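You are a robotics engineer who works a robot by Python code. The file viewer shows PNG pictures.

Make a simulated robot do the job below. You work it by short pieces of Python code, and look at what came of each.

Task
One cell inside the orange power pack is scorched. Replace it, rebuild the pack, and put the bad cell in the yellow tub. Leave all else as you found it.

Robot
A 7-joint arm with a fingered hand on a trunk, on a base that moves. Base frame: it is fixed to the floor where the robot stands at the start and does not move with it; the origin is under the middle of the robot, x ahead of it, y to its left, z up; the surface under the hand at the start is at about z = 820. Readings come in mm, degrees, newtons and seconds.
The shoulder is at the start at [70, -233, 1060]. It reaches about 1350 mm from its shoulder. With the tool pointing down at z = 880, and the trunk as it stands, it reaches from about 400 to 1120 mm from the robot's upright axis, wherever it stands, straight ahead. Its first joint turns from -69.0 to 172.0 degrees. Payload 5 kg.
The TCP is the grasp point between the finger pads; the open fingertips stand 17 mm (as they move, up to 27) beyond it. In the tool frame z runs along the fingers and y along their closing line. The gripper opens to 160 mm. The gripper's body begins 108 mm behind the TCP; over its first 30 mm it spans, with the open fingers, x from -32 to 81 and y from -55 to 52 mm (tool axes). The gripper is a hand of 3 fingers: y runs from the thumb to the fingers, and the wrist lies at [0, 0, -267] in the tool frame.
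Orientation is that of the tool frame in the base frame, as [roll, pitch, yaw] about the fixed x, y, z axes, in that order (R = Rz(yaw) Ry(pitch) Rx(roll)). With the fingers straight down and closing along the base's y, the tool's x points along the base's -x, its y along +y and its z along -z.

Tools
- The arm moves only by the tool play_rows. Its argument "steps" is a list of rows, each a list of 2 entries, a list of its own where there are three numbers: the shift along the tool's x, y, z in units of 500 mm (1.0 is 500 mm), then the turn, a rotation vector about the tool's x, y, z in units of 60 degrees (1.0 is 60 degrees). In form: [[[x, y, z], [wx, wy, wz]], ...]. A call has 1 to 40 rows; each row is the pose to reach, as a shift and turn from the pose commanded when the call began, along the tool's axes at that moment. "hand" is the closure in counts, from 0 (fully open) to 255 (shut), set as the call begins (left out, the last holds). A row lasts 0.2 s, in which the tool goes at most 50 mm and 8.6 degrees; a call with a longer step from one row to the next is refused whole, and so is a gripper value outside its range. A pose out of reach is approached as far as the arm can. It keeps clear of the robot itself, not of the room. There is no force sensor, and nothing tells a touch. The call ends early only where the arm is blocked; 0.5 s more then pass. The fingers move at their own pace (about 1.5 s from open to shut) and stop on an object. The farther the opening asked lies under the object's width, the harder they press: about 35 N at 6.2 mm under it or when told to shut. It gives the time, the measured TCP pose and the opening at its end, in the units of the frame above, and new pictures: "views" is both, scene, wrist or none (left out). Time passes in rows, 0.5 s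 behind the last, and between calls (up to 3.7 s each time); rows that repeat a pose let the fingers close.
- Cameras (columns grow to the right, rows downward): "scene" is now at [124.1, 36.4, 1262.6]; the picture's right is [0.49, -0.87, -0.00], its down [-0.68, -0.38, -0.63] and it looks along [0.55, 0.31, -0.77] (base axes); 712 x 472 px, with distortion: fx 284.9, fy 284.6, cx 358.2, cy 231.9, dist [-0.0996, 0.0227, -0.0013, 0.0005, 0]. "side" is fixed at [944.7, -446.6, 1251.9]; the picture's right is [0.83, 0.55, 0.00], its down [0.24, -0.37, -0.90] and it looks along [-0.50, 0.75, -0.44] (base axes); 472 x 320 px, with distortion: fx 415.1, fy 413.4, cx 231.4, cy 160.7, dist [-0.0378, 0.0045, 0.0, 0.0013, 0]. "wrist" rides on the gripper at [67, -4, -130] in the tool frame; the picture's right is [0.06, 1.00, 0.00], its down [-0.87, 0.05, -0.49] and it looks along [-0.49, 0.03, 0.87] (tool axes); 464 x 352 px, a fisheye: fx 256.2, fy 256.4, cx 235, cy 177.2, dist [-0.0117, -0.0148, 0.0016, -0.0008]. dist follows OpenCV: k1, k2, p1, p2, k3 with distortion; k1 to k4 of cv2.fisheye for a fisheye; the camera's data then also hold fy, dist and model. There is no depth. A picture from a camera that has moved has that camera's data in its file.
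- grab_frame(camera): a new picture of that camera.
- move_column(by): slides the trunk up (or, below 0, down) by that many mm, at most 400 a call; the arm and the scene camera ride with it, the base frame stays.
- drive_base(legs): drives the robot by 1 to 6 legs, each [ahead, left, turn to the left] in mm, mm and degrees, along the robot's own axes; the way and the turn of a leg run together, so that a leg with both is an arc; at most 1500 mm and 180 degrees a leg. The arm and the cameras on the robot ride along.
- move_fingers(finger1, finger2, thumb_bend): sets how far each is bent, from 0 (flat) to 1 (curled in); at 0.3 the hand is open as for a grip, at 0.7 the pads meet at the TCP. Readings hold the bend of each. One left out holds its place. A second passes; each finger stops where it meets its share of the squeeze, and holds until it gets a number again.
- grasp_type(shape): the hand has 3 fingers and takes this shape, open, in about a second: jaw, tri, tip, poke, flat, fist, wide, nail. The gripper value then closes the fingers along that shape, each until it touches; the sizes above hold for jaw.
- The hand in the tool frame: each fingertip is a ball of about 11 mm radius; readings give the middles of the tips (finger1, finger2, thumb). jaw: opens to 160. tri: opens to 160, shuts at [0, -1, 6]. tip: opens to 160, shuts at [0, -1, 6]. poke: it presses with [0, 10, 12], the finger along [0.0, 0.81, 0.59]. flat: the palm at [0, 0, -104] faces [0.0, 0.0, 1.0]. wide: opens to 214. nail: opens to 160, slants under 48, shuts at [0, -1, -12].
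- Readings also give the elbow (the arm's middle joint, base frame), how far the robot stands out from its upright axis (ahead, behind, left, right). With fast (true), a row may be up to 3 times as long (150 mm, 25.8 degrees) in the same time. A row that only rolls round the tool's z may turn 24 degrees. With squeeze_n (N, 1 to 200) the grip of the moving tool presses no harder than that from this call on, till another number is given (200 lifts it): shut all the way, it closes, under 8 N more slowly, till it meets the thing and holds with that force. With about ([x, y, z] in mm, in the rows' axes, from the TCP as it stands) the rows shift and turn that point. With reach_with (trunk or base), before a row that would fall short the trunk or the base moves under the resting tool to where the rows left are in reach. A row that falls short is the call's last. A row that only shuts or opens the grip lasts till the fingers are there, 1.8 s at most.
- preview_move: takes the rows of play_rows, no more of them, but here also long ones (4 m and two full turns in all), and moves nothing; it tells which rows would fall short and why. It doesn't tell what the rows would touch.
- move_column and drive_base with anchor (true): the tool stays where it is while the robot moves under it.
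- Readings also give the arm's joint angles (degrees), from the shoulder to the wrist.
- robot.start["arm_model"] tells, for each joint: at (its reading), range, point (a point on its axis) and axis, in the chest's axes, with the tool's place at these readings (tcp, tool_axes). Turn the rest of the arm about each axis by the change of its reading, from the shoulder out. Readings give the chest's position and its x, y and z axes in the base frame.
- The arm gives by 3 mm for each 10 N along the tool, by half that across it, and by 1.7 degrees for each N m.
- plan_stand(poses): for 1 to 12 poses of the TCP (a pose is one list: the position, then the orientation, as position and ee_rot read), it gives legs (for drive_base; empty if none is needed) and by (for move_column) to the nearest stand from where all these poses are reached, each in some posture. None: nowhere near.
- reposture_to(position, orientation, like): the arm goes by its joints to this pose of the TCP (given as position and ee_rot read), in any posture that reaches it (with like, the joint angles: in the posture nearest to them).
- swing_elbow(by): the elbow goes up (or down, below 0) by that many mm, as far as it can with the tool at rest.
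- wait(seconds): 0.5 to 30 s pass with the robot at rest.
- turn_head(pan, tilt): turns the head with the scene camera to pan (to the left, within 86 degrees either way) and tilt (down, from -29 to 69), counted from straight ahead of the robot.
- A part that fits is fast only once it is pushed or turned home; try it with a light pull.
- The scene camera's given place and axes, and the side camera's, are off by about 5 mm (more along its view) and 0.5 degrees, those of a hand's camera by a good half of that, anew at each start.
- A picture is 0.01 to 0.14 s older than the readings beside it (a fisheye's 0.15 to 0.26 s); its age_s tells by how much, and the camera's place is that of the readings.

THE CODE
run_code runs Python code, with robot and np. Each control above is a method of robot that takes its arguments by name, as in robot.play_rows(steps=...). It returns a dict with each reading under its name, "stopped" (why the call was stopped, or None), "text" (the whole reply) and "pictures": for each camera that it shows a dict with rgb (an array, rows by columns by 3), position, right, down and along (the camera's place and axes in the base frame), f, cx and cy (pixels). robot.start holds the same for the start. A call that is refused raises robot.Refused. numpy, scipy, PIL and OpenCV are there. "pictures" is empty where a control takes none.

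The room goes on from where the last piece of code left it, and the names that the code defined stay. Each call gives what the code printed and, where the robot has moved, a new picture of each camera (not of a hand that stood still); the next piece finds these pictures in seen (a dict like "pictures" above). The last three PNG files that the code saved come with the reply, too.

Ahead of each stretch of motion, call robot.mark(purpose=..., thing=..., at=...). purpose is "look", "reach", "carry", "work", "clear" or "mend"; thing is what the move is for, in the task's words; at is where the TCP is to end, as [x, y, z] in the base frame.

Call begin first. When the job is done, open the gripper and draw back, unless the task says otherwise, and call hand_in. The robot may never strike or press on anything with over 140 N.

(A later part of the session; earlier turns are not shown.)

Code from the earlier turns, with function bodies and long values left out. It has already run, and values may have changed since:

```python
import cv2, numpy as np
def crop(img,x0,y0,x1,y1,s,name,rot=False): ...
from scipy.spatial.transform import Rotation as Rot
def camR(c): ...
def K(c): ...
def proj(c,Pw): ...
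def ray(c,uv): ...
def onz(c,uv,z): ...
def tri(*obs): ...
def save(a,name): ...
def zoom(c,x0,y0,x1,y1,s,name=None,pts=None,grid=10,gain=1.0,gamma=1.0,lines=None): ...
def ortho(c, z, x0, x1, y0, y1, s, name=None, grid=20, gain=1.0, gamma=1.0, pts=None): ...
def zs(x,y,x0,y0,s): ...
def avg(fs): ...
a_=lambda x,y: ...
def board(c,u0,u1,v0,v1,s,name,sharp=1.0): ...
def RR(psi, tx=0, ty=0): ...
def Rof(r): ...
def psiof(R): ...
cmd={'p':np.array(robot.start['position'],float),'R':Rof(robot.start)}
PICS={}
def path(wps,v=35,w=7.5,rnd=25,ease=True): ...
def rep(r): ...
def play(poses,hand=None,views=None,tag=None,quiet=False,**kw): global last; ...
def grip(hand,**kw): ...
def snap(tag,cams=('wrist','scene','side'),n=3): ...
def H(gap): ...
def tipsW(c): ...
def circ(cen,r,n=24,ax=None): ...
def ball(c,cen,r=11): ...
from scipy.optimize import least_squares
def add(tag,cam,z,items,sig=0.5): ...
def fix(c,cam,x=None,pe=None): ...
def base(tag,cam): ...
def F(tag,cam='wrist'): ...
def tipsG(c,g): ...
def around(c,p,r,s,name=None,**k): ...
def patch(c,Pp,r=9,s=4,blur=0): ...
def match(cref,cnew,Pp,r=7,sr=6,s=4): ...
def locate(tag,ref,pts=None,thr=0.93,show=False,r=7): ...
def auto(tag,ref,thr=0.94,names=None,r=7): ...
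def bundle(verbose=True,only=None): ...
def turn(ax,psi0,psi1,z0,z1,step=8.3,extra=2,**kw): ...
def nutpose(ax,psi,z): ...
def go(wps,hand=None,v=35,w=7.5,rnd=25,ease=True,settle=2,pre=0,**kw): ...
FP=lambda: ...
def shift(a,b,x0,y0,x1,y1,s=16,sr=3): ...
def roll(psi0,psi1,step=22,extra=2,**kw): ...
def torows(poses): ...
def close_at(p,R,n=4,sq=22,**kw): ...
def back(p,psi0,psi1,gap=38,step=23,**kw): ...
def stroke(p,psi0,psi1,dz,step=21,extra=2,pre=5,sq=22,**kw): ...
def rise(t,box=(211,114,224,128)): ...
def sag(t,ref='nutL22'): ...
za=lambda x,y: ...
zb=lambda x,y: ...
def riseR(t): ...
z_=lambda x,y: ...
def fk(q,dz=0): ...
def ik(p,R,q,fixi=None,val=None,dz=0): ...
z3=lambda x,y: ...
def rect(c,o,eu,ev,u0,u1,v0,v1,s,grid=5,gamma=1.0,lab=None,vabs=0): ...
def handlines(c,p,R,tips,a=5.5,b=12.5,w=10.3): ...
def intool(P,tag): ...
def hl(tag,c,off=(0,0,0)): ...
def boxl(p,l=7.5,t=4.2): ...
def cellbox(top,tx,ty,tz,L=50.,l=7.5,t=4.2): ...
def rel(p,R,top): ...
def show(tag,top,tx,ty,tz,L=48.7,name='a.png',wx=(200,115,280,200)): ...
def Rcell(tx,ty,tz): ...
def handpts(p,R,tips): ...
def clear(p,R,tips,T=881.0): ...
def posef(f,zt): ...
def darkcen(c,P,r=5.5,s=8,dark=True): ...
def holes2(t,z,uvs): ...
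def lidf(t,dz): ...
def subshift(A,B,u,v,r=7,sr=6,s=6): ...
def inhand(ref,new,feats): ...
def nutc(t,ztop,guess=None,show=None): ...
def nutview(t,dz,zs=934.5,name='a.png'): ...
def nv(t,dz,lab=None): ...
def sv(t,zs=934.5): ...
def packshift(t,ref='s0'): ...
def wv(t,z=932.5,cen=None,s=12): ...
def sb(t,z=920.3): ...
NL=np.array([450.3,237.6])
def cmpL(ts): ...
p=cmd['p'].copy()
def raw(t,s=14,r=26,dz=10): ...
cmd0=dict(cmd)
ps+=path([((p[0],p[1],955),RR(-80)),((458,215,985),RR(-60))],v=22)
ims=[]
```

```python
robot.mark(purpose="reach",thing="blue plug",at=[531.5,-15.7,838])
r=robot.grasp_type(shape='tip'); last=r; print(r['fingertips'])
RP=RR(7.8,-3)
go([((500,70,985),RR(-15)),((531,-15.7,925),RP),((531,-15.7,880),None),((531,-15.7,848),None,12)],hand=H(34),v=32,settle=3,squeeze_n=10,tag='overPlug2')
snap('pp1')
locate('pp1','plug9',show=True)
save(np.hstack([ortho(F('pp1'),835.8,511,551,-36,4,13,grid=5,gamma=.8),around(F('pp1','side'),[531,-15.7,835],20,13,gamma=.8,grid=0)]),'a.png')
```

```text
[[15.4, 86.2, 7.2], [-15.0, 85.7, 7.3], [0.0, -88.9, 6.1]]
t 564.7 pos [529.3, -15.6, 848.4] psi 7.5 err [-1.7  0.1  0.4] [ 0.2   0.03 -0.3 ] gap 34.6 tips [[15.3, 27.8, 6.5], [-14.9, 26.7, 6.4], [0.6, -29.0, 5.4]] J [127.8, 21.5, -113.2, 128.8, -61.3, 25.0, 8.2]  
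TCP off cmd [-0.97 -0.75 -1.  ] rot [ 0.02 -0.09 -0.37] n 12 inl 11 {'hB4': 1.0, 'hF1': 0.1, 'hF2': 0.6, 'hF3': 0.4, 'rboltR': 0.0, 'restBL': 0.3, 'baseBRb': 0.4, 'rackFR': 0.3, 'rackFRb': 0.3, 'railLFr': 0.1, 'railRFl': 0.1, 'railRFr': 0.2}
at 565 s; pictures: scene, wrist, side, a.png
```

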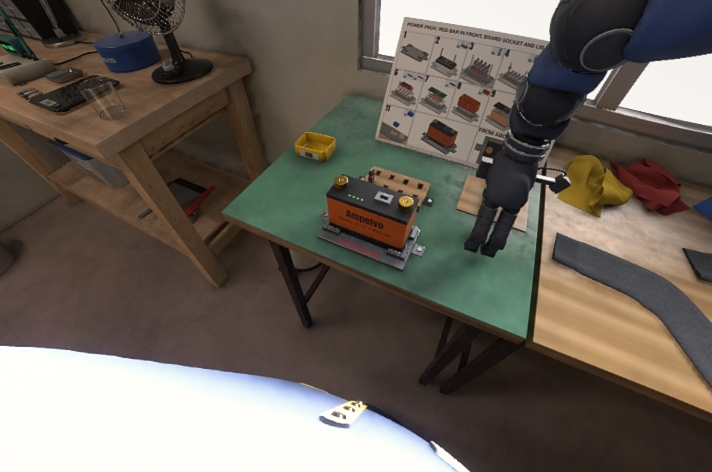

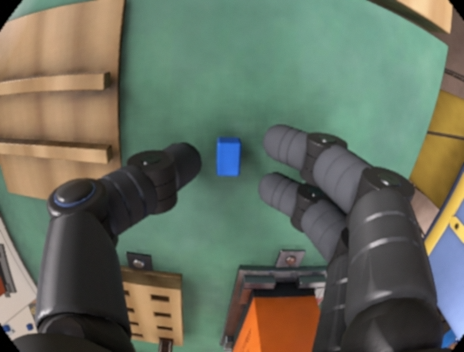

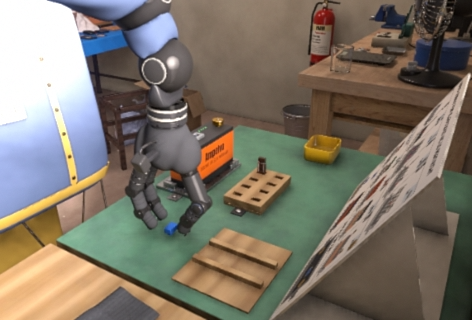

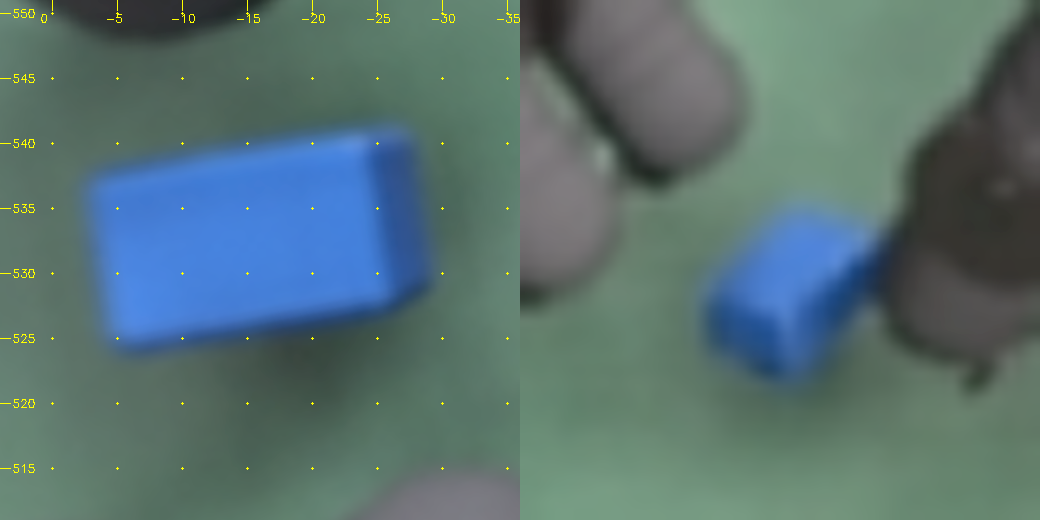

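```python
RP=RR(8.6,-3); p=np.array([532.9,-14.9,839.2])
go([(p,RP)],v=4,settle=3,tag='downPlug2')
snap('pp2')
locate('pp2','pp1')
save(np.hstack([ortho(F('pp2'),836.8,511,551,-36,4,13,grid=5,gamma=.8,pts=[p]),around(F('pp2','side'),[531,-15.7,832],20,13,gamma=.8,grid=0),around(F('plug8','side'),[531,-15.7,832],20,13,gamma=.8,grid=0)]),'a.png')
```

```text
t 566.0 pos [530.2, -15.1, 839.3] psi 8.5 err [-2.7 -0.2  0.1] [ 0.2   0.03 -0.1 ] gap 34.6 tips [[15.3, 27.8, 6.5], [-14.9, 26.7, 6.4], [0.6, -29.0, 5.4]] J [127.6, 21.1, -114.1, 128.7, -60.4, 24.3, 7.2]  
TCP off cmd [-0.79  0.03  1.43] rot [-0.06  0.02  0.09] n 14 inl 13
at 566 s; pictures: scene, wrist, side, a.png
```

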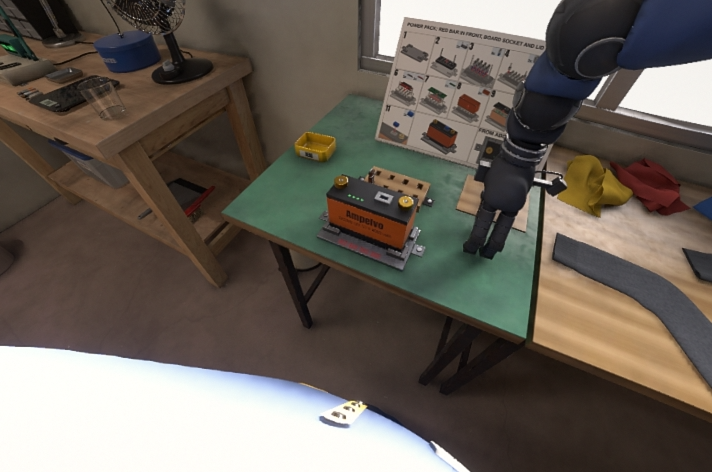

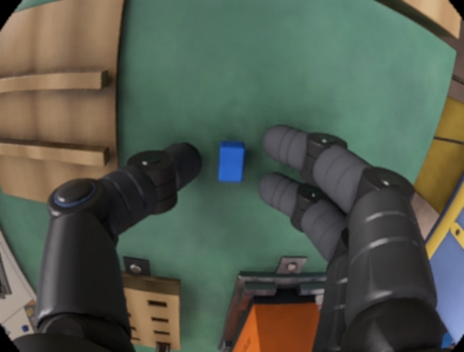

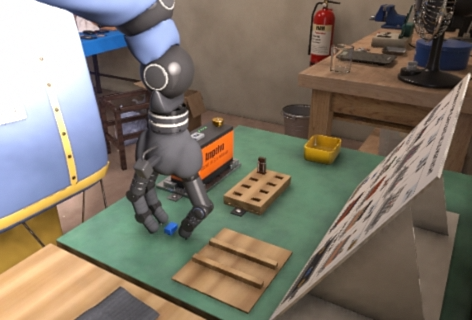

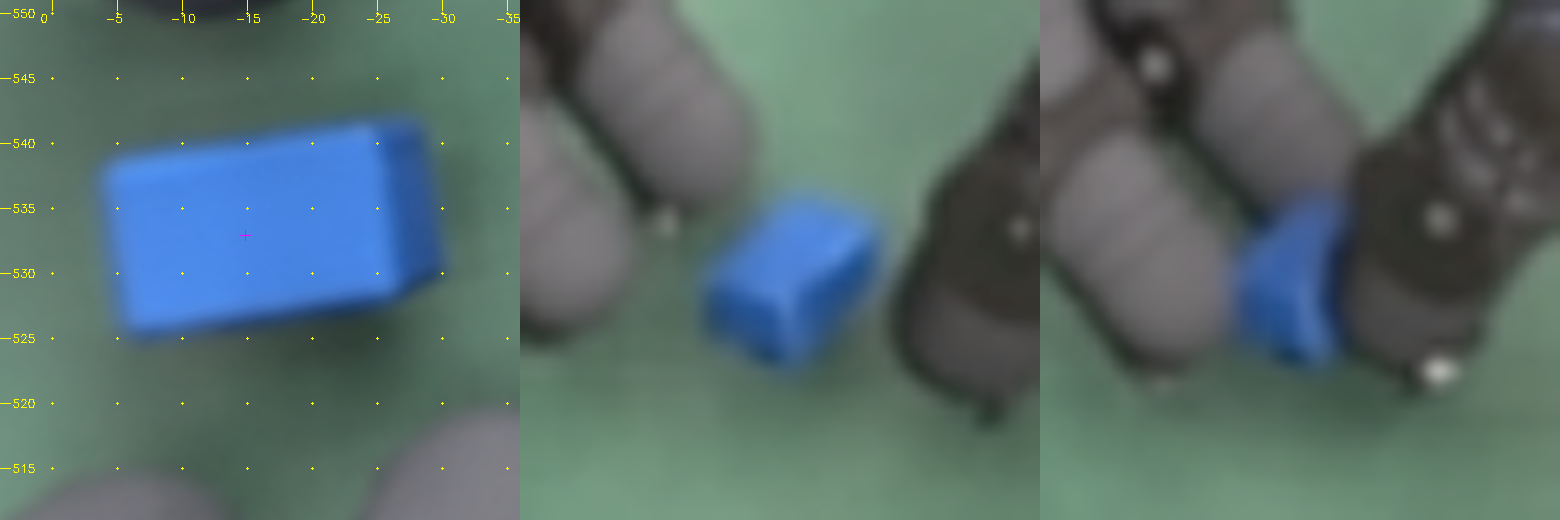

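```python
p=np.array([533.2,-14.7,837.2])
play([(p+[0,0,2],RP),(p+[0,0,1.3],RP),(p+[0,0,.5],RP),(p,RP),(p,RP)],hand=H(20),tag='downPlug3')
snap('pp3')
locate('pp3','pp1')
save(np.hstack([ortho(F('pp3'),836,511,551,-36,4,13,grid=5,gamma=.8,pts=[p]),around(F('pp3','side'),[531,-15.7,832],20,13,gamma=.8,grid=0),around(F('plug8','side'),[531,-15.7,832],20,13,gamma=.8,grid=0)]),'a.png')
```

```text
t 568.1 pos [532.0, -15.3, 839.1] psi 8.4 err [-1.2 -0.6  1.9] [ 0.31 -0.05 -0.2 ] gap 19.3 tips [[14.9, 20.5, 7.0], [-14.9, 21.4, 6.8], [0.2, -21.1, 3.6]] J [127.5, 21.0, -114.1, 128.6, -60.5, 24.2, 7.2]  
TCP off cmd [-0.06  0.41  2.78] rot [-0.06 -0.09  0.07] n 11 inl 10
at 568 s; pictures: scene, wrist, side, a.png
```

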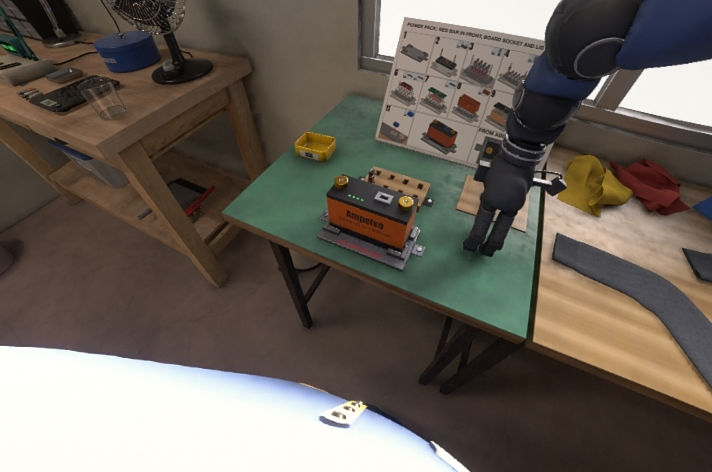

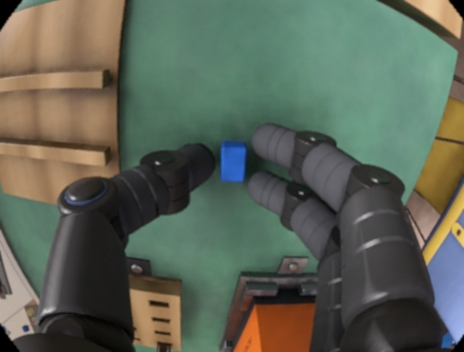

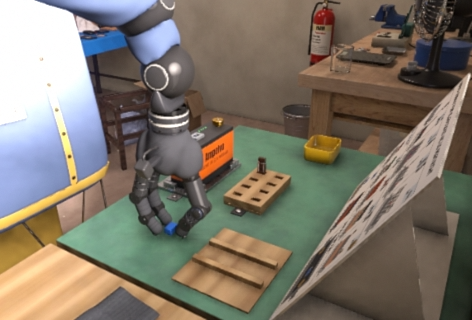

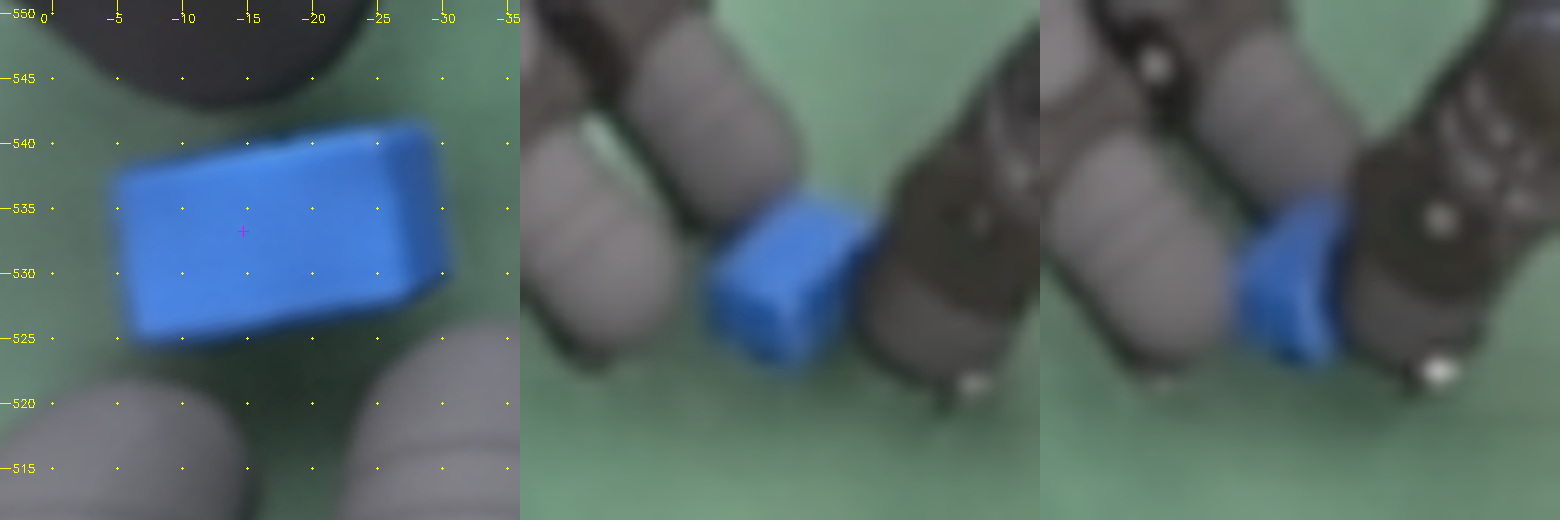

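```python
p=np.array([533.2,-14.8,839.2])
close_at(p,RP,n=5,sq=8,tag='gripPlug2')
snap('pp4')
robot.mark(purpose="carry",thing="blue plug",at=[455,157.5,940])
go([(p+[0,0,22],None)],v=7,settle=2,tag='liftPlug2')
snap('pp5')
def pv(t,dz,s=12): 
    cp=PICS[t]['wrist']['cp']
    return ortho(F(t),cp[2]+dz,cp[0]-20,cp[0]+20,cp[1]-20,cp[1]+20,s,grid=5,gamma=.8,pts=[cp])
save(np.vstack([np.hstack([pv(t,-3.3) for t in ['pp4','pp5','plug5']]),np.hstack([around(F(t,'side'),PICS[t]['wrist']['cp']+[0,0,-8],16,15,gamma=.8,grid=0) for t in ['pp4','pp5','plug5']])]),'a.png')
```

```text
t 569.5 pos [532.2, -15.3, 839.3] psi 8.5 err [-1.  -0.5  0.1] [ 0.28  0.14 -0.1 ] gap 9.5 tips [[14.8, 13.4, 5.6], [-14.8, 15.2, 5.3], [-0.3, -15.7, 4.9]] J [127.5, 21.0, -114.1, 128.5, -60.5, 24.4, 7.1]  
t 570.8 pos [530.9, -14.0, 861.2] psi 8.5 err [-2.3  0.8  0. ] [ 0.28  0.14 -0.1 ] gap 9.5 tips [[14.8, 13.4, 5.6], [-14.8, 15.2, 5.3], [-0.3, -15.7, 4.9]] J [128.9, 21.6, -112.9, 128.2, -61.3, 26.7, 6.8]
at 571 s; pictures: scene, wrist, side, a.png
```

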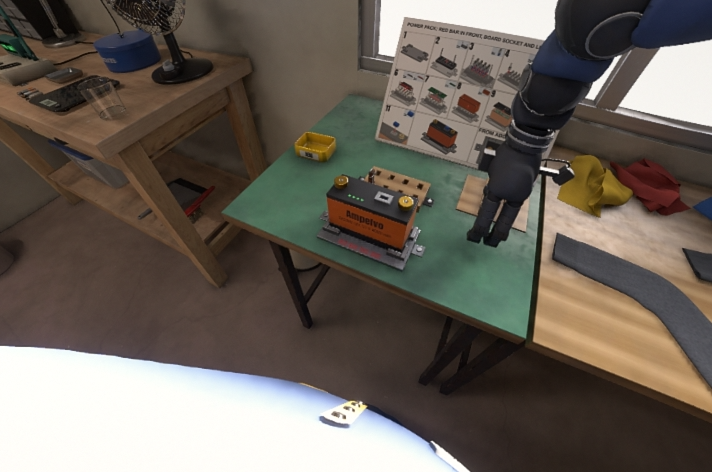

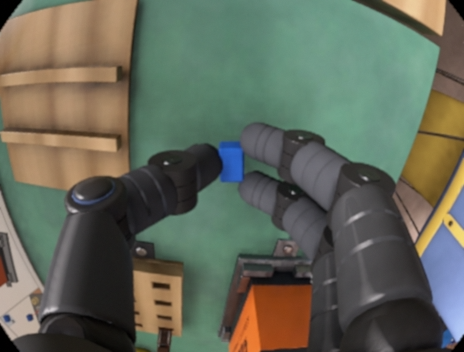

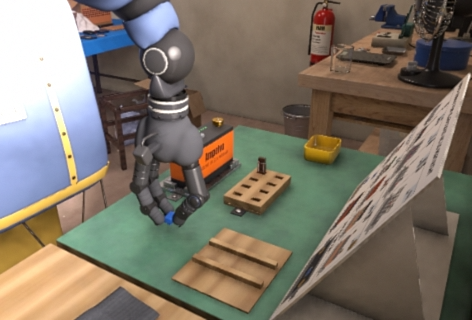

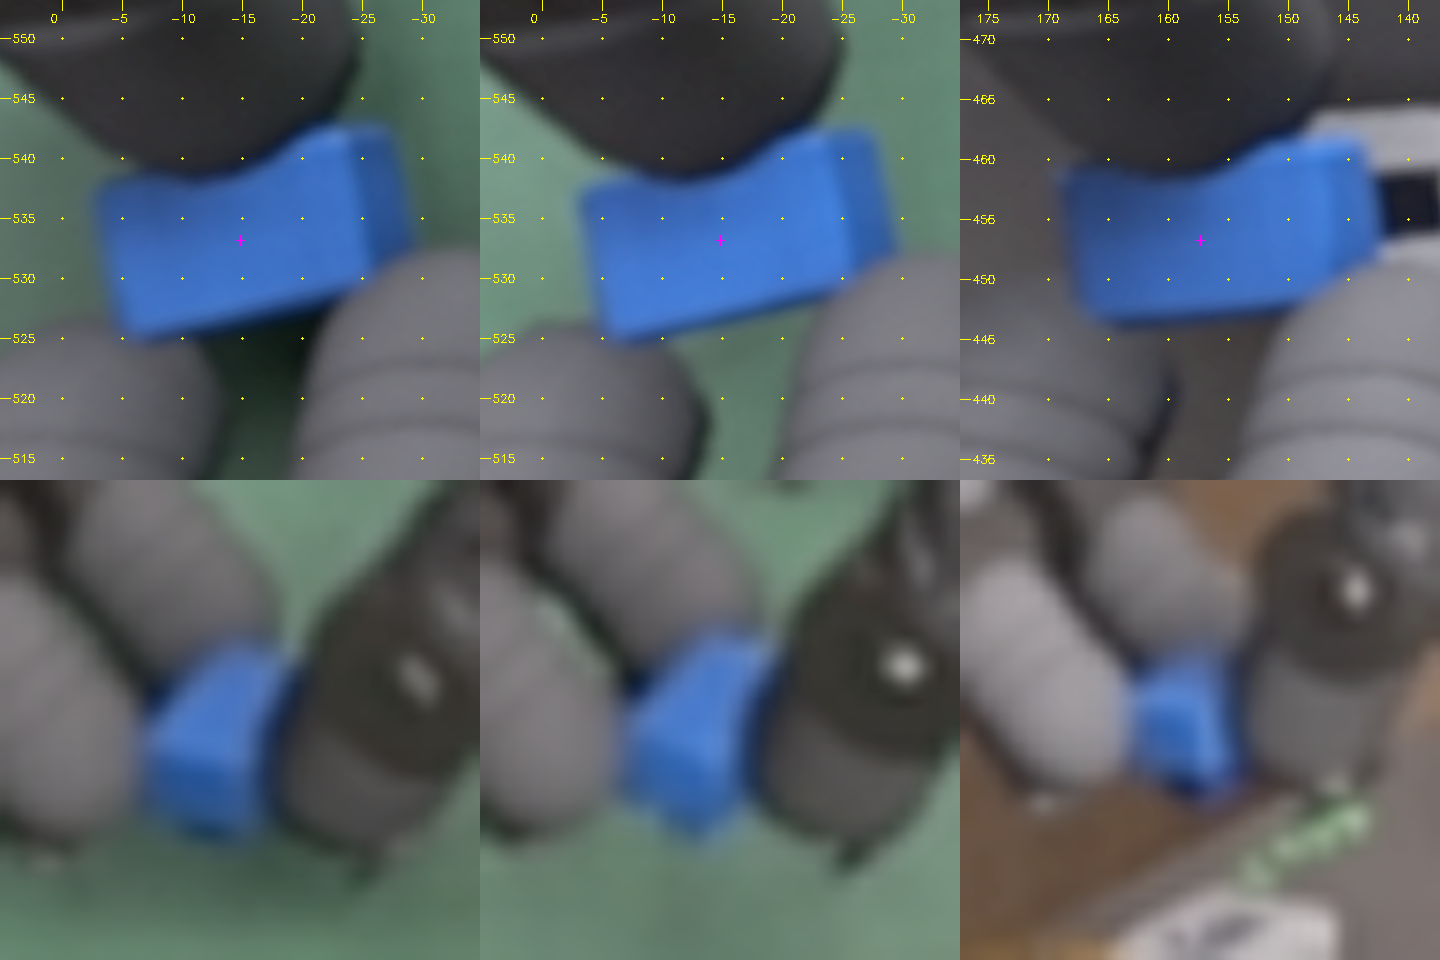

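```python
from scipy.ndimage import map_coordinates
def plugedges(L,W,Hh):
    # plug frame: u = +X-ish (width), v = +Y-ish (length), w up; top centre is the origin
    E={}
    E['far']=([-W/2,L/2,0],[W/2,L/2,0],(.15,.85),'b')
    E['negX']=([-W/2,-L/2,0],[-W/2,L/2,0],(.25,.65),'b')
    E['near']=([-W/2,-L/2,0],[W/2,-L/2,0],(.3,.85),'l')
    E['bot']=([-W/2,-L/2,-Hh],[W/2,-L/2,-Hh],(.35,.85),'b')
    E['vert']=([W/2,-L/2,0],[W/2,-L/2,-Hh],(.2,.8),'b')
    E['posXa']=([W/2,-L/2,0],[W/2,L/2,0],(.03,.12),'b')
    E['posXb']=([W/2,-L/2,0],[W/2,L/2,0],(.9,.96),'b')
    return E
def fitplug(t,x0,dims=(21.8,13.4,9.5),freed=False,prior=None,skip=()):
    c=F(t); im=c['rgb'].astype(float); ch={'b':im[...,2]-im[...,1],'l':im.sum(2)}
    x=np.r_[x0,dims].astype(float)
    def W_(x,P): return Rot.from_euler('xyz',x[3:6],degrees=True).apply(P)+x[:3]
    for it in range(4):
        obs=[]
        for n,(a,b,(s0,s1),k) in plugedges(*x[6:]).items():
            if n in skip: continue
            for s in np.linspace(s0,s1,3 if n.startswith('pos') else 7):
                P=np.array(a)+(np.array(b)-a)*s; u=proj(c,W_(x,[P,P+(np.array(b)-a)*.01])); d=u[1]-u[0]; d/=np.linalg.norm(d); nn=np.array([-d[1],d[0]])
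                ts=np.linspace(-2.5,2.5,51); q=u[0]+ts[:,None]*nn; g=np.abs(np.gradient(map_coordinates(ch[k],[q[:,1],q[:,0]],order=3)))
                w=np.clip(g-.6*g.max(),0,None); obs.append((n,s,u[0]+nn*(w@ts/w.sum()),nn))
        def f(y):
            xx=np.r_[y,x[6:]] if not freed else y; E=plugedges(*xx[6:]); r=[]
            for n,s,u,nn in obs:
                a,b=np.array(E[n][0]),np.array(E[n][1]); r.append((proj(c,W_(xx,[a+(b-a)*s]))[0]-u)@nn/.15)
            return np.r_[r,(xx[:6]-x0)/prior]
        sol=least_squares(f,x if freed else x[:6],loss='soft_l1'); x[:len(sol.x)]=sol.x
    print(t,'rel TCP',(x[:3]-PICS[t]['wrist']['cp']).round(2),'ang',x[3:6].round(1),'dims',x[6:].round(2),'rms',np.sqrt(np.mean(sol.fun[:-6]**2)).round(2))
    E=plugedges(*x[6:]); im=around(c,x[:3],28,9,gamma=.8,grid=0,lines=[W_(x,[e[0],e[1]]) for e in E.values()])
    return x,im
ims=[]
x3,i=fitplug('pp3',np.array([532.9,-14.8,834,0,0,9]),freed=True,prior=np.array([5,5,.01,.01,.01,10])); ims.append(i)
for t in ['pp2','pp4','pp5']:
    cp=PICS[t]['wrist']['cp']; x,i=fitplug(t,np.r_[cp+[0,.3,-3.6],0,0,9 if t=='pp2' else 12],dims=x3[6:],prior=np.array([5,5,.4,8,8,10])); ims.append(i)
save(np.vstack([np.hstack(ims[:2]),np.hstack(ims[2:])]),'a.png')
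```

```text
pp3 rel TCP [-0.75 -0.22 -3.2 ] ang [0.  0.  9.6] dims [21.81 13.83  9.29] rms 1.31
pp2 rel TCP [ 0.19  0.44 -3.94] ang [0.1 2.1 8.7] dims [21.81 13.83  9.29] rms 0.66
pp4 rel TCP [ 0.34  0.46 -3.12] ang [-0.9  5.9 14.2] dims [21.81 13.83  9.29] rms 0.79
pp5 rel TCP [ 0.05  0.74 -4.2 ] ang [-0.5  6.6 13.7] dims [21.81 13.83  9.29] rms 0.96
at 571 s; pictures: a.png
```

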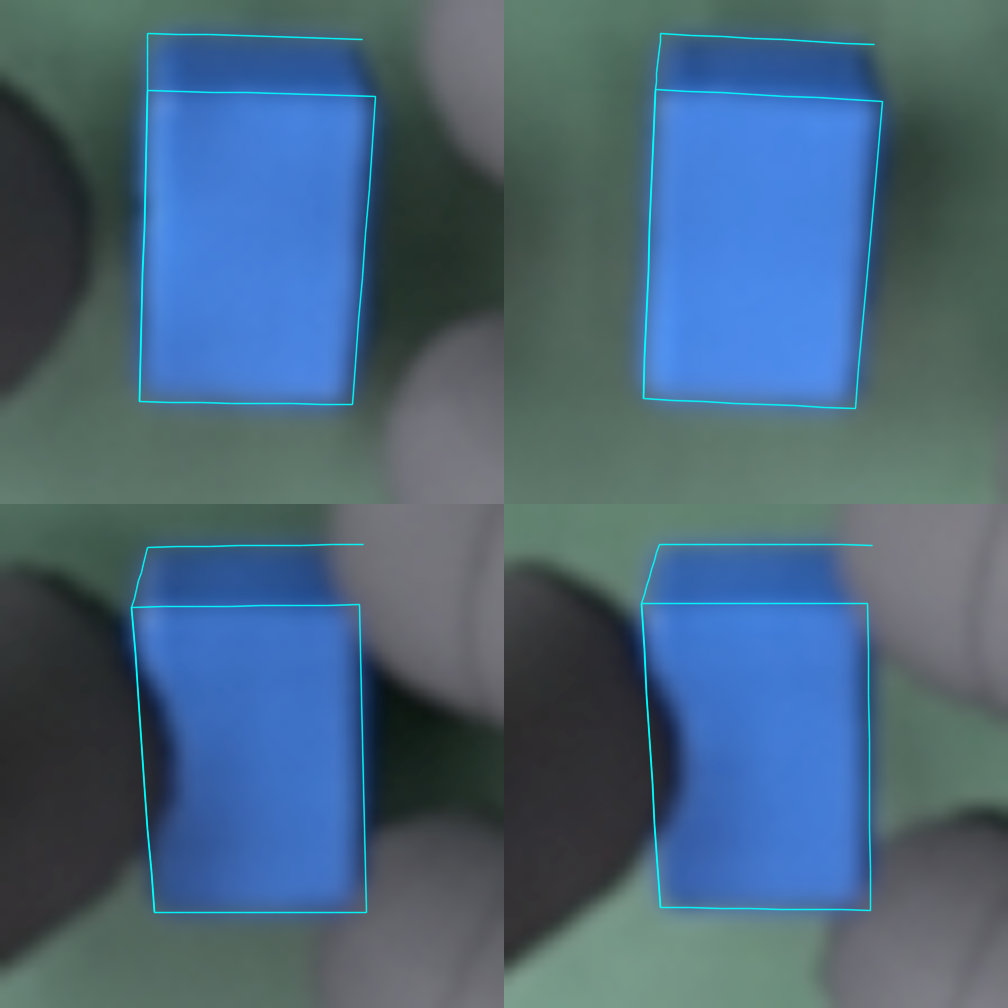

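```python
Rpl=Rot.from_euler('xyz',[-0.5,5,13.2],degrees=True).as_matrix()
D=Rot.from_euler('z',3.3,degrees=True).as_matrix()@Rpl.T
RQ=D@cmd['R']; off=D@np.array([0.05,0.6,-4.0]); print(off,psiof(RQ))
port=np.array([455.6,158.0])
tgt=np.r_[port-off[:2],958]
go([((528,-5,965),None),((tgt[0],tgt[1]-10,970),RQ),(tgt,RQ,8)],v=24,settle=3,tag='overPort')
snap('pp6')
cp=cmd['p']; x6,i=fitplug('pp6',np.r_[cp+off,0,2,3.3],dims=x3[6:],prior=np.array([5,5,.4,8,8,10]))
save(np.hstack([i,ortho(F('pp6'),926.6,435,477,136,178,12,grid=5,gamma=.8),around(F('pp6','side'),cp+[0,0,-18],18,14,gamma=.8,grid=0)]),'a.png')
```

```text
[ 0.49776008  0.63704949 -3.96344583] -1.3135327901679603
t 574.5 pos [454.1, 156.9, 959.3] psi -1.4 err [-1.  -0.5  1.3] [ 0.21  0.24 -0.11] gap 9.5 tips [[14.8, 13.4, 5.6], [-14.8, 15.2, 5.3], [-0.3, -15.7, 4.9]] J [135.1, 6.7, -98.2, 123.3, -60.9, 33.2, 33.8]  
pp6 rel TCP [ 0.66  0.7  -3.88] ang [-0.   0.1  3.4] dims [21.81 13.83  9.29] rms 1.48
at 575 s; pictures: scene, wrist, side, a.png
```

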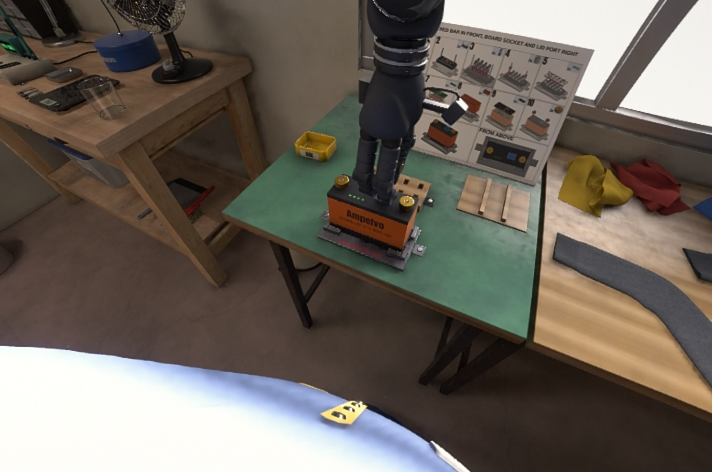

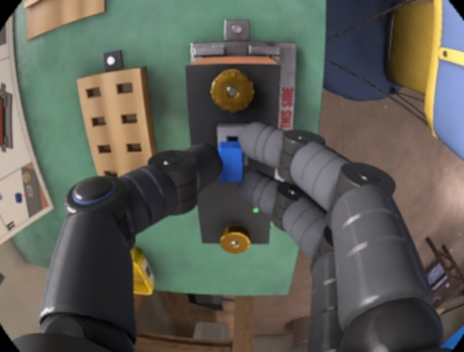

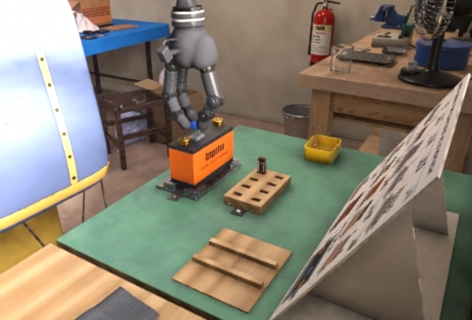

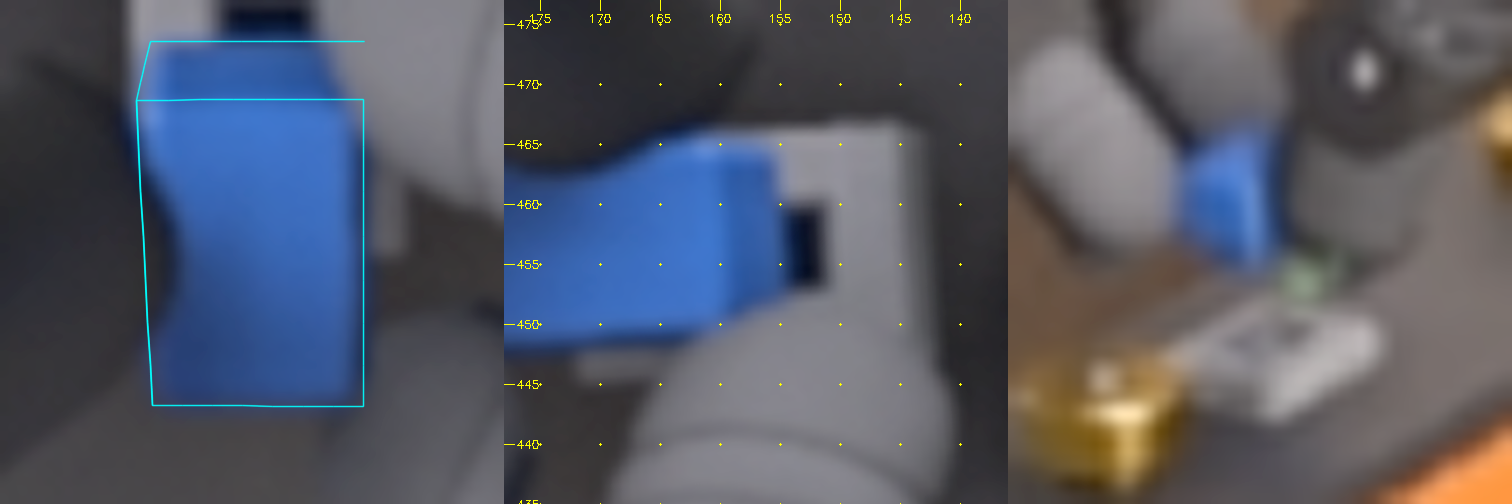

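```python
q=cmd['p'][:2]+[0.0,0.25]
play([(np.r_[q,z],RQ) for z in (955,951,948,946,944.5,943.2,942.5,942.5,942.5)],tag='plugIn1')
snap('pp7')
cp=cmd['p']; x7,i=fitplug('pp7',np.r_[cp+off,0,0,3.3],dims=x3[6:],prior=np.array([5,5,.8,8,8,10]))
save(np.hstack([i,ortho(F('pp7'),926.6,435,477,136,178,12,grid=5,gamma=.8),around(F('pp7','side'),[455,158,932],18,14,gamma=.8,grid=0)]),'a.png')
locate('pp7','pp6')
```

```text
t 576.4 pos [452.8, 157.3, 944.9] psi -1.4 err [-2.3 -0.3  2.4] [ 0.1   0.14 -0.11] gap 10.2 tips [[14.8, 13.4, 5.6], [-14.8, 15.2, 5.3], [-0.3, -15.7, 4.9]] J [134.0, 6.3, -98.7, 123.9, -60.7, 31.5, 34.3]  
pp7 rel TCP [ 1.02  1.09 -4.37] ang [1.2 4.9 4.6] dims [21.81 13.83  9.29] rms 2.11
TCP off cmd [0.11 0.03 0.86] rot [-0.09  0.12  0.1 ] n 20 inl 15
at 576 s; pictures: scene, wrist, side, a.png
```

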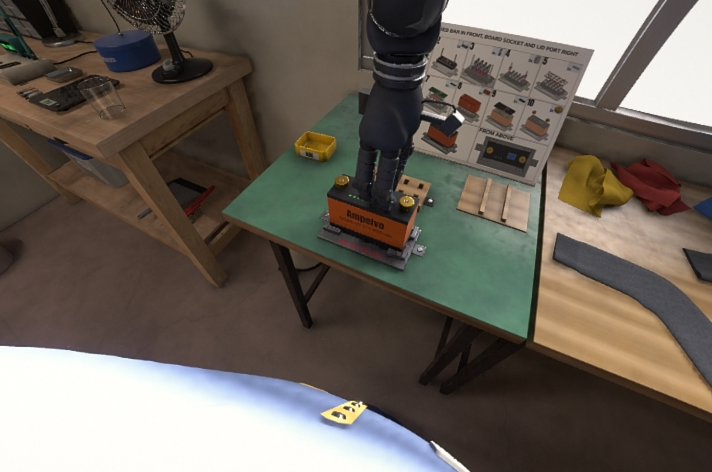

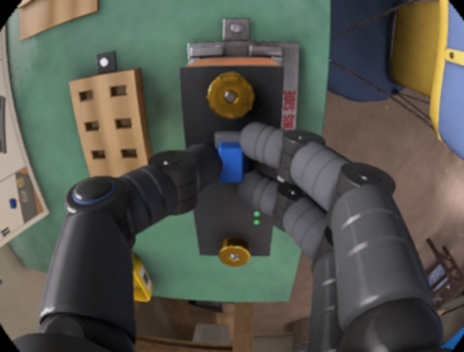

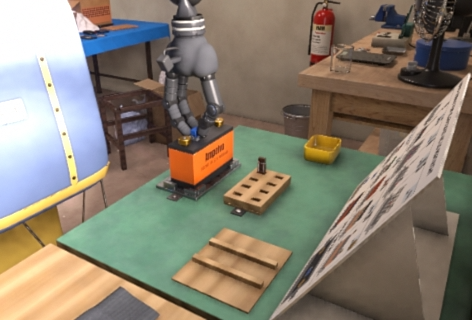

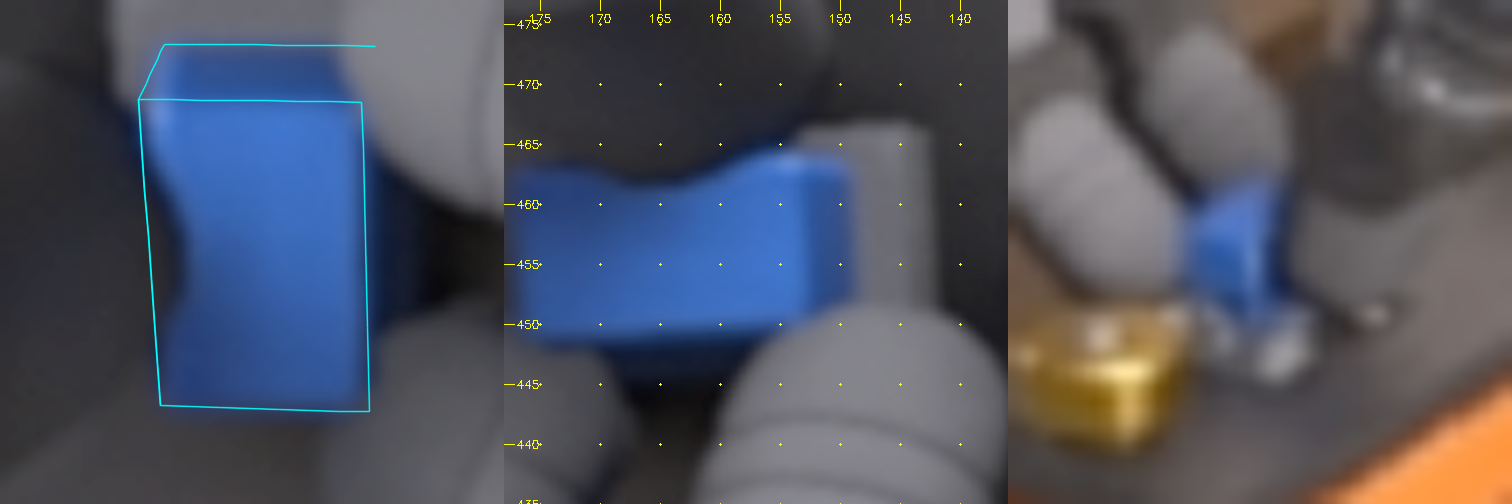

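```python
robot.mark(purpose="work",thing="blue plug",at=[455.1,157.6,939.5])
play([(np.r_[q,z],RQ) for z in (941.3,940.2,939.3,939.3,939.3)],tag='plugIn2')
snap('pp8')
locate('pp8','pp6')
save(np.vstack([np.hstack([around(F(t),PICS[t]['wrist']['cp']+off,28,9,gamma=.8,grid=0) for t in ['pp7','pp8','plug4']]),np.hstack([around(F(t,'side'),[455,158,932],18,14,gamma=.8,grid=0) for t in ['pp7','pp8','plug3']])]),'a.png')
```

```text
t 577.5 pos [452.7, 157.2, 942.5] psi -1.4 err [-2.4 -0.4  3.2] [ 0.21  0.24 -0.11] gap 10.4 tips [[14.8, 13.4, 5.6], [-15.6, 15.0, 5.2], [-0.3, -15.7, 4.9]] J [134.2, 6.1, -99.2, 124.0, -60.0, 31.4, 34.5]  
TCP off cmd [-0.07  0.26  1.65] rot [-0.17  0.18  0.08] n 18 inl 16
at 578 s; pictures: scene, wrist, side, a.png
```

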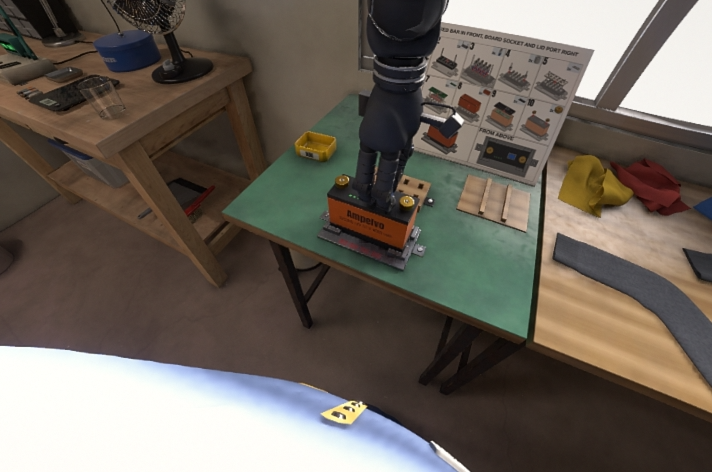

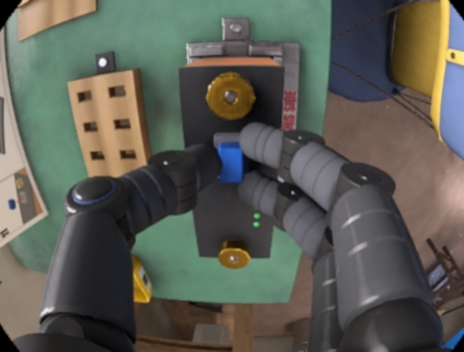

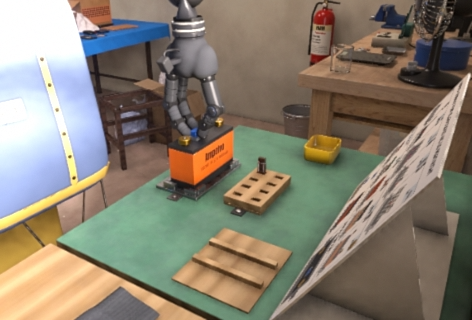

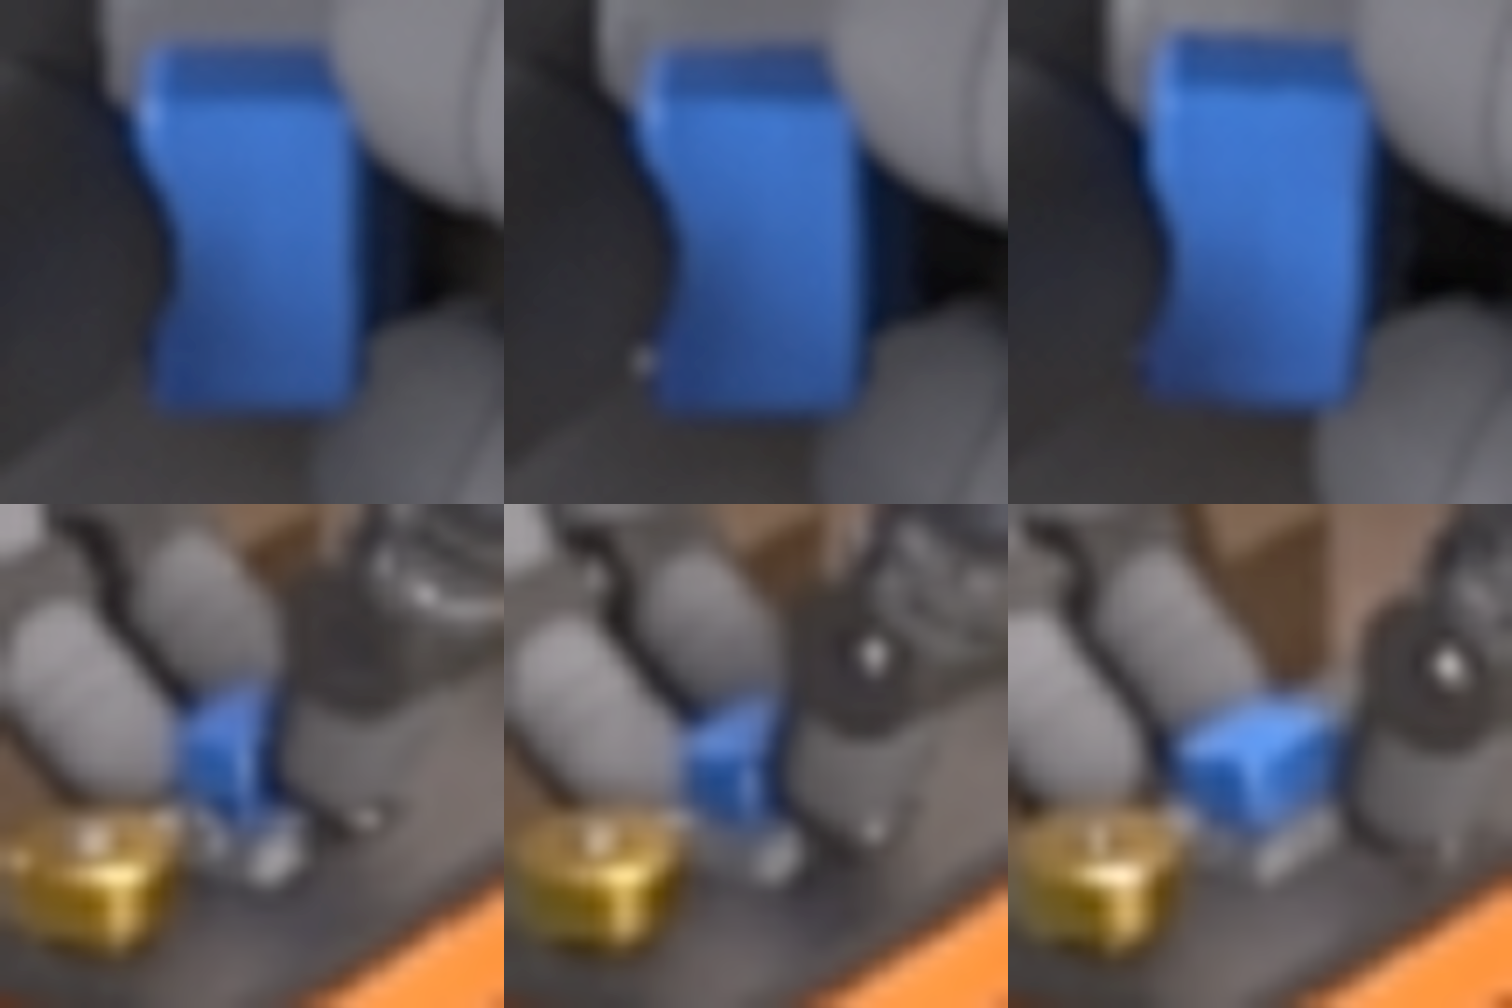

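```python
play([(np.r_[q,z],RQ) for z in (938.2,937.2,936.8,936.8)],tag='plugIn3')
snap('pp9'); a=locate('pp9','pp6')[0]; print('hand z',cmd['p'][2]+a[2])
play([(np.r_[q,z],RQ) for z in (938.5,940.3,941.4,941.8,941.8)],tag='plugPull')
snap('pp10'); a=locate('pp10','pp6')[0]; print('hand z',cmd['p'][2]+a[2])
for t in ['pp7','pp8','pp9','pp10']:
    u,v=proj(F('pp8','side'),[455.7,150,934])[0].round().astype(int)
    print(t,'plug',shift(PICS['pp8']['side'],PICS[t]['side'],u-4,v-5,u+4,v+4),'thumb',shift(PICS['pp8']['side'],PICS[t]['side'],u+7,v-22,u+22,v-4),'pack',shift(PICS['pp8']['side'],PICS[t]['side'],186,152,202,168))
save(np.vstack([np.hstack([around(F(t),PICS[t]['wrist']['cp']+off,28,9,gamma=.8,grid=0) for t in ['pp8','pp9','pp10']]),np.hstack([around(F(t,'side'),[455,158,932],18,14,gamma=.8,grid=0) for t in ['pp8','pp9','pp10']])]),'a.png')
```

```text
t 578.4 pos [454.0, 158.7, 941.1] psi -1.4 err [-1.1  1.1  4.3] [ 0.21  0.34 -0.11] gap 10.5 tips [[14.8, 13.4, 5.6], [-15.6, 15.0, 5.2], [-0.7, -17.5, 5.4]] J [134.1, 6.1, -99.3, 123.9, -59.9, 31.4, 34.4]  
TCP off cmd [0.01 0.37 3.14] rot [-0.1   0.22  0.16] n 18 inl 15 
hand z 939.9409130210804
t 579.5 pos [453.6, 157.9, 941.3] psi -1.4 err [-1.5  0.3 -0.5] [ 0.21  0.34 -0.11] gap 9.8 tips [[14.8, 13.4, 5.6], [-14.9, 15.1, 5.6], [-0.7, -17.5, 5.4]] J [134.2, 6.1, -99.2, 123.9, -60.0, 31.5, 34.4]  
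TCP off cmd [ 0.02  0.65 -0.98] rot [-0.22  0.24  0.12] n 20 inl 15 
hand z 940.8229519821579
pp7 plug (-0.06, -0.75) thumb (-0.25, -0.94) pack (0.0, 0.0)
pp8 plug (0.0, 0.0) thumb (0.0, 0.0) pack (0.0, 0.0)
pp9 plug (0.38, 0.38) thumb (0.06, 0.31) pack (0.0, 0.0)
pp10 plug (0.31, 0.38) thumb (0.25, 0.06) pack (0.0, 0.0)
at 580 s; pictures: scene, wrist, side, a.png
```

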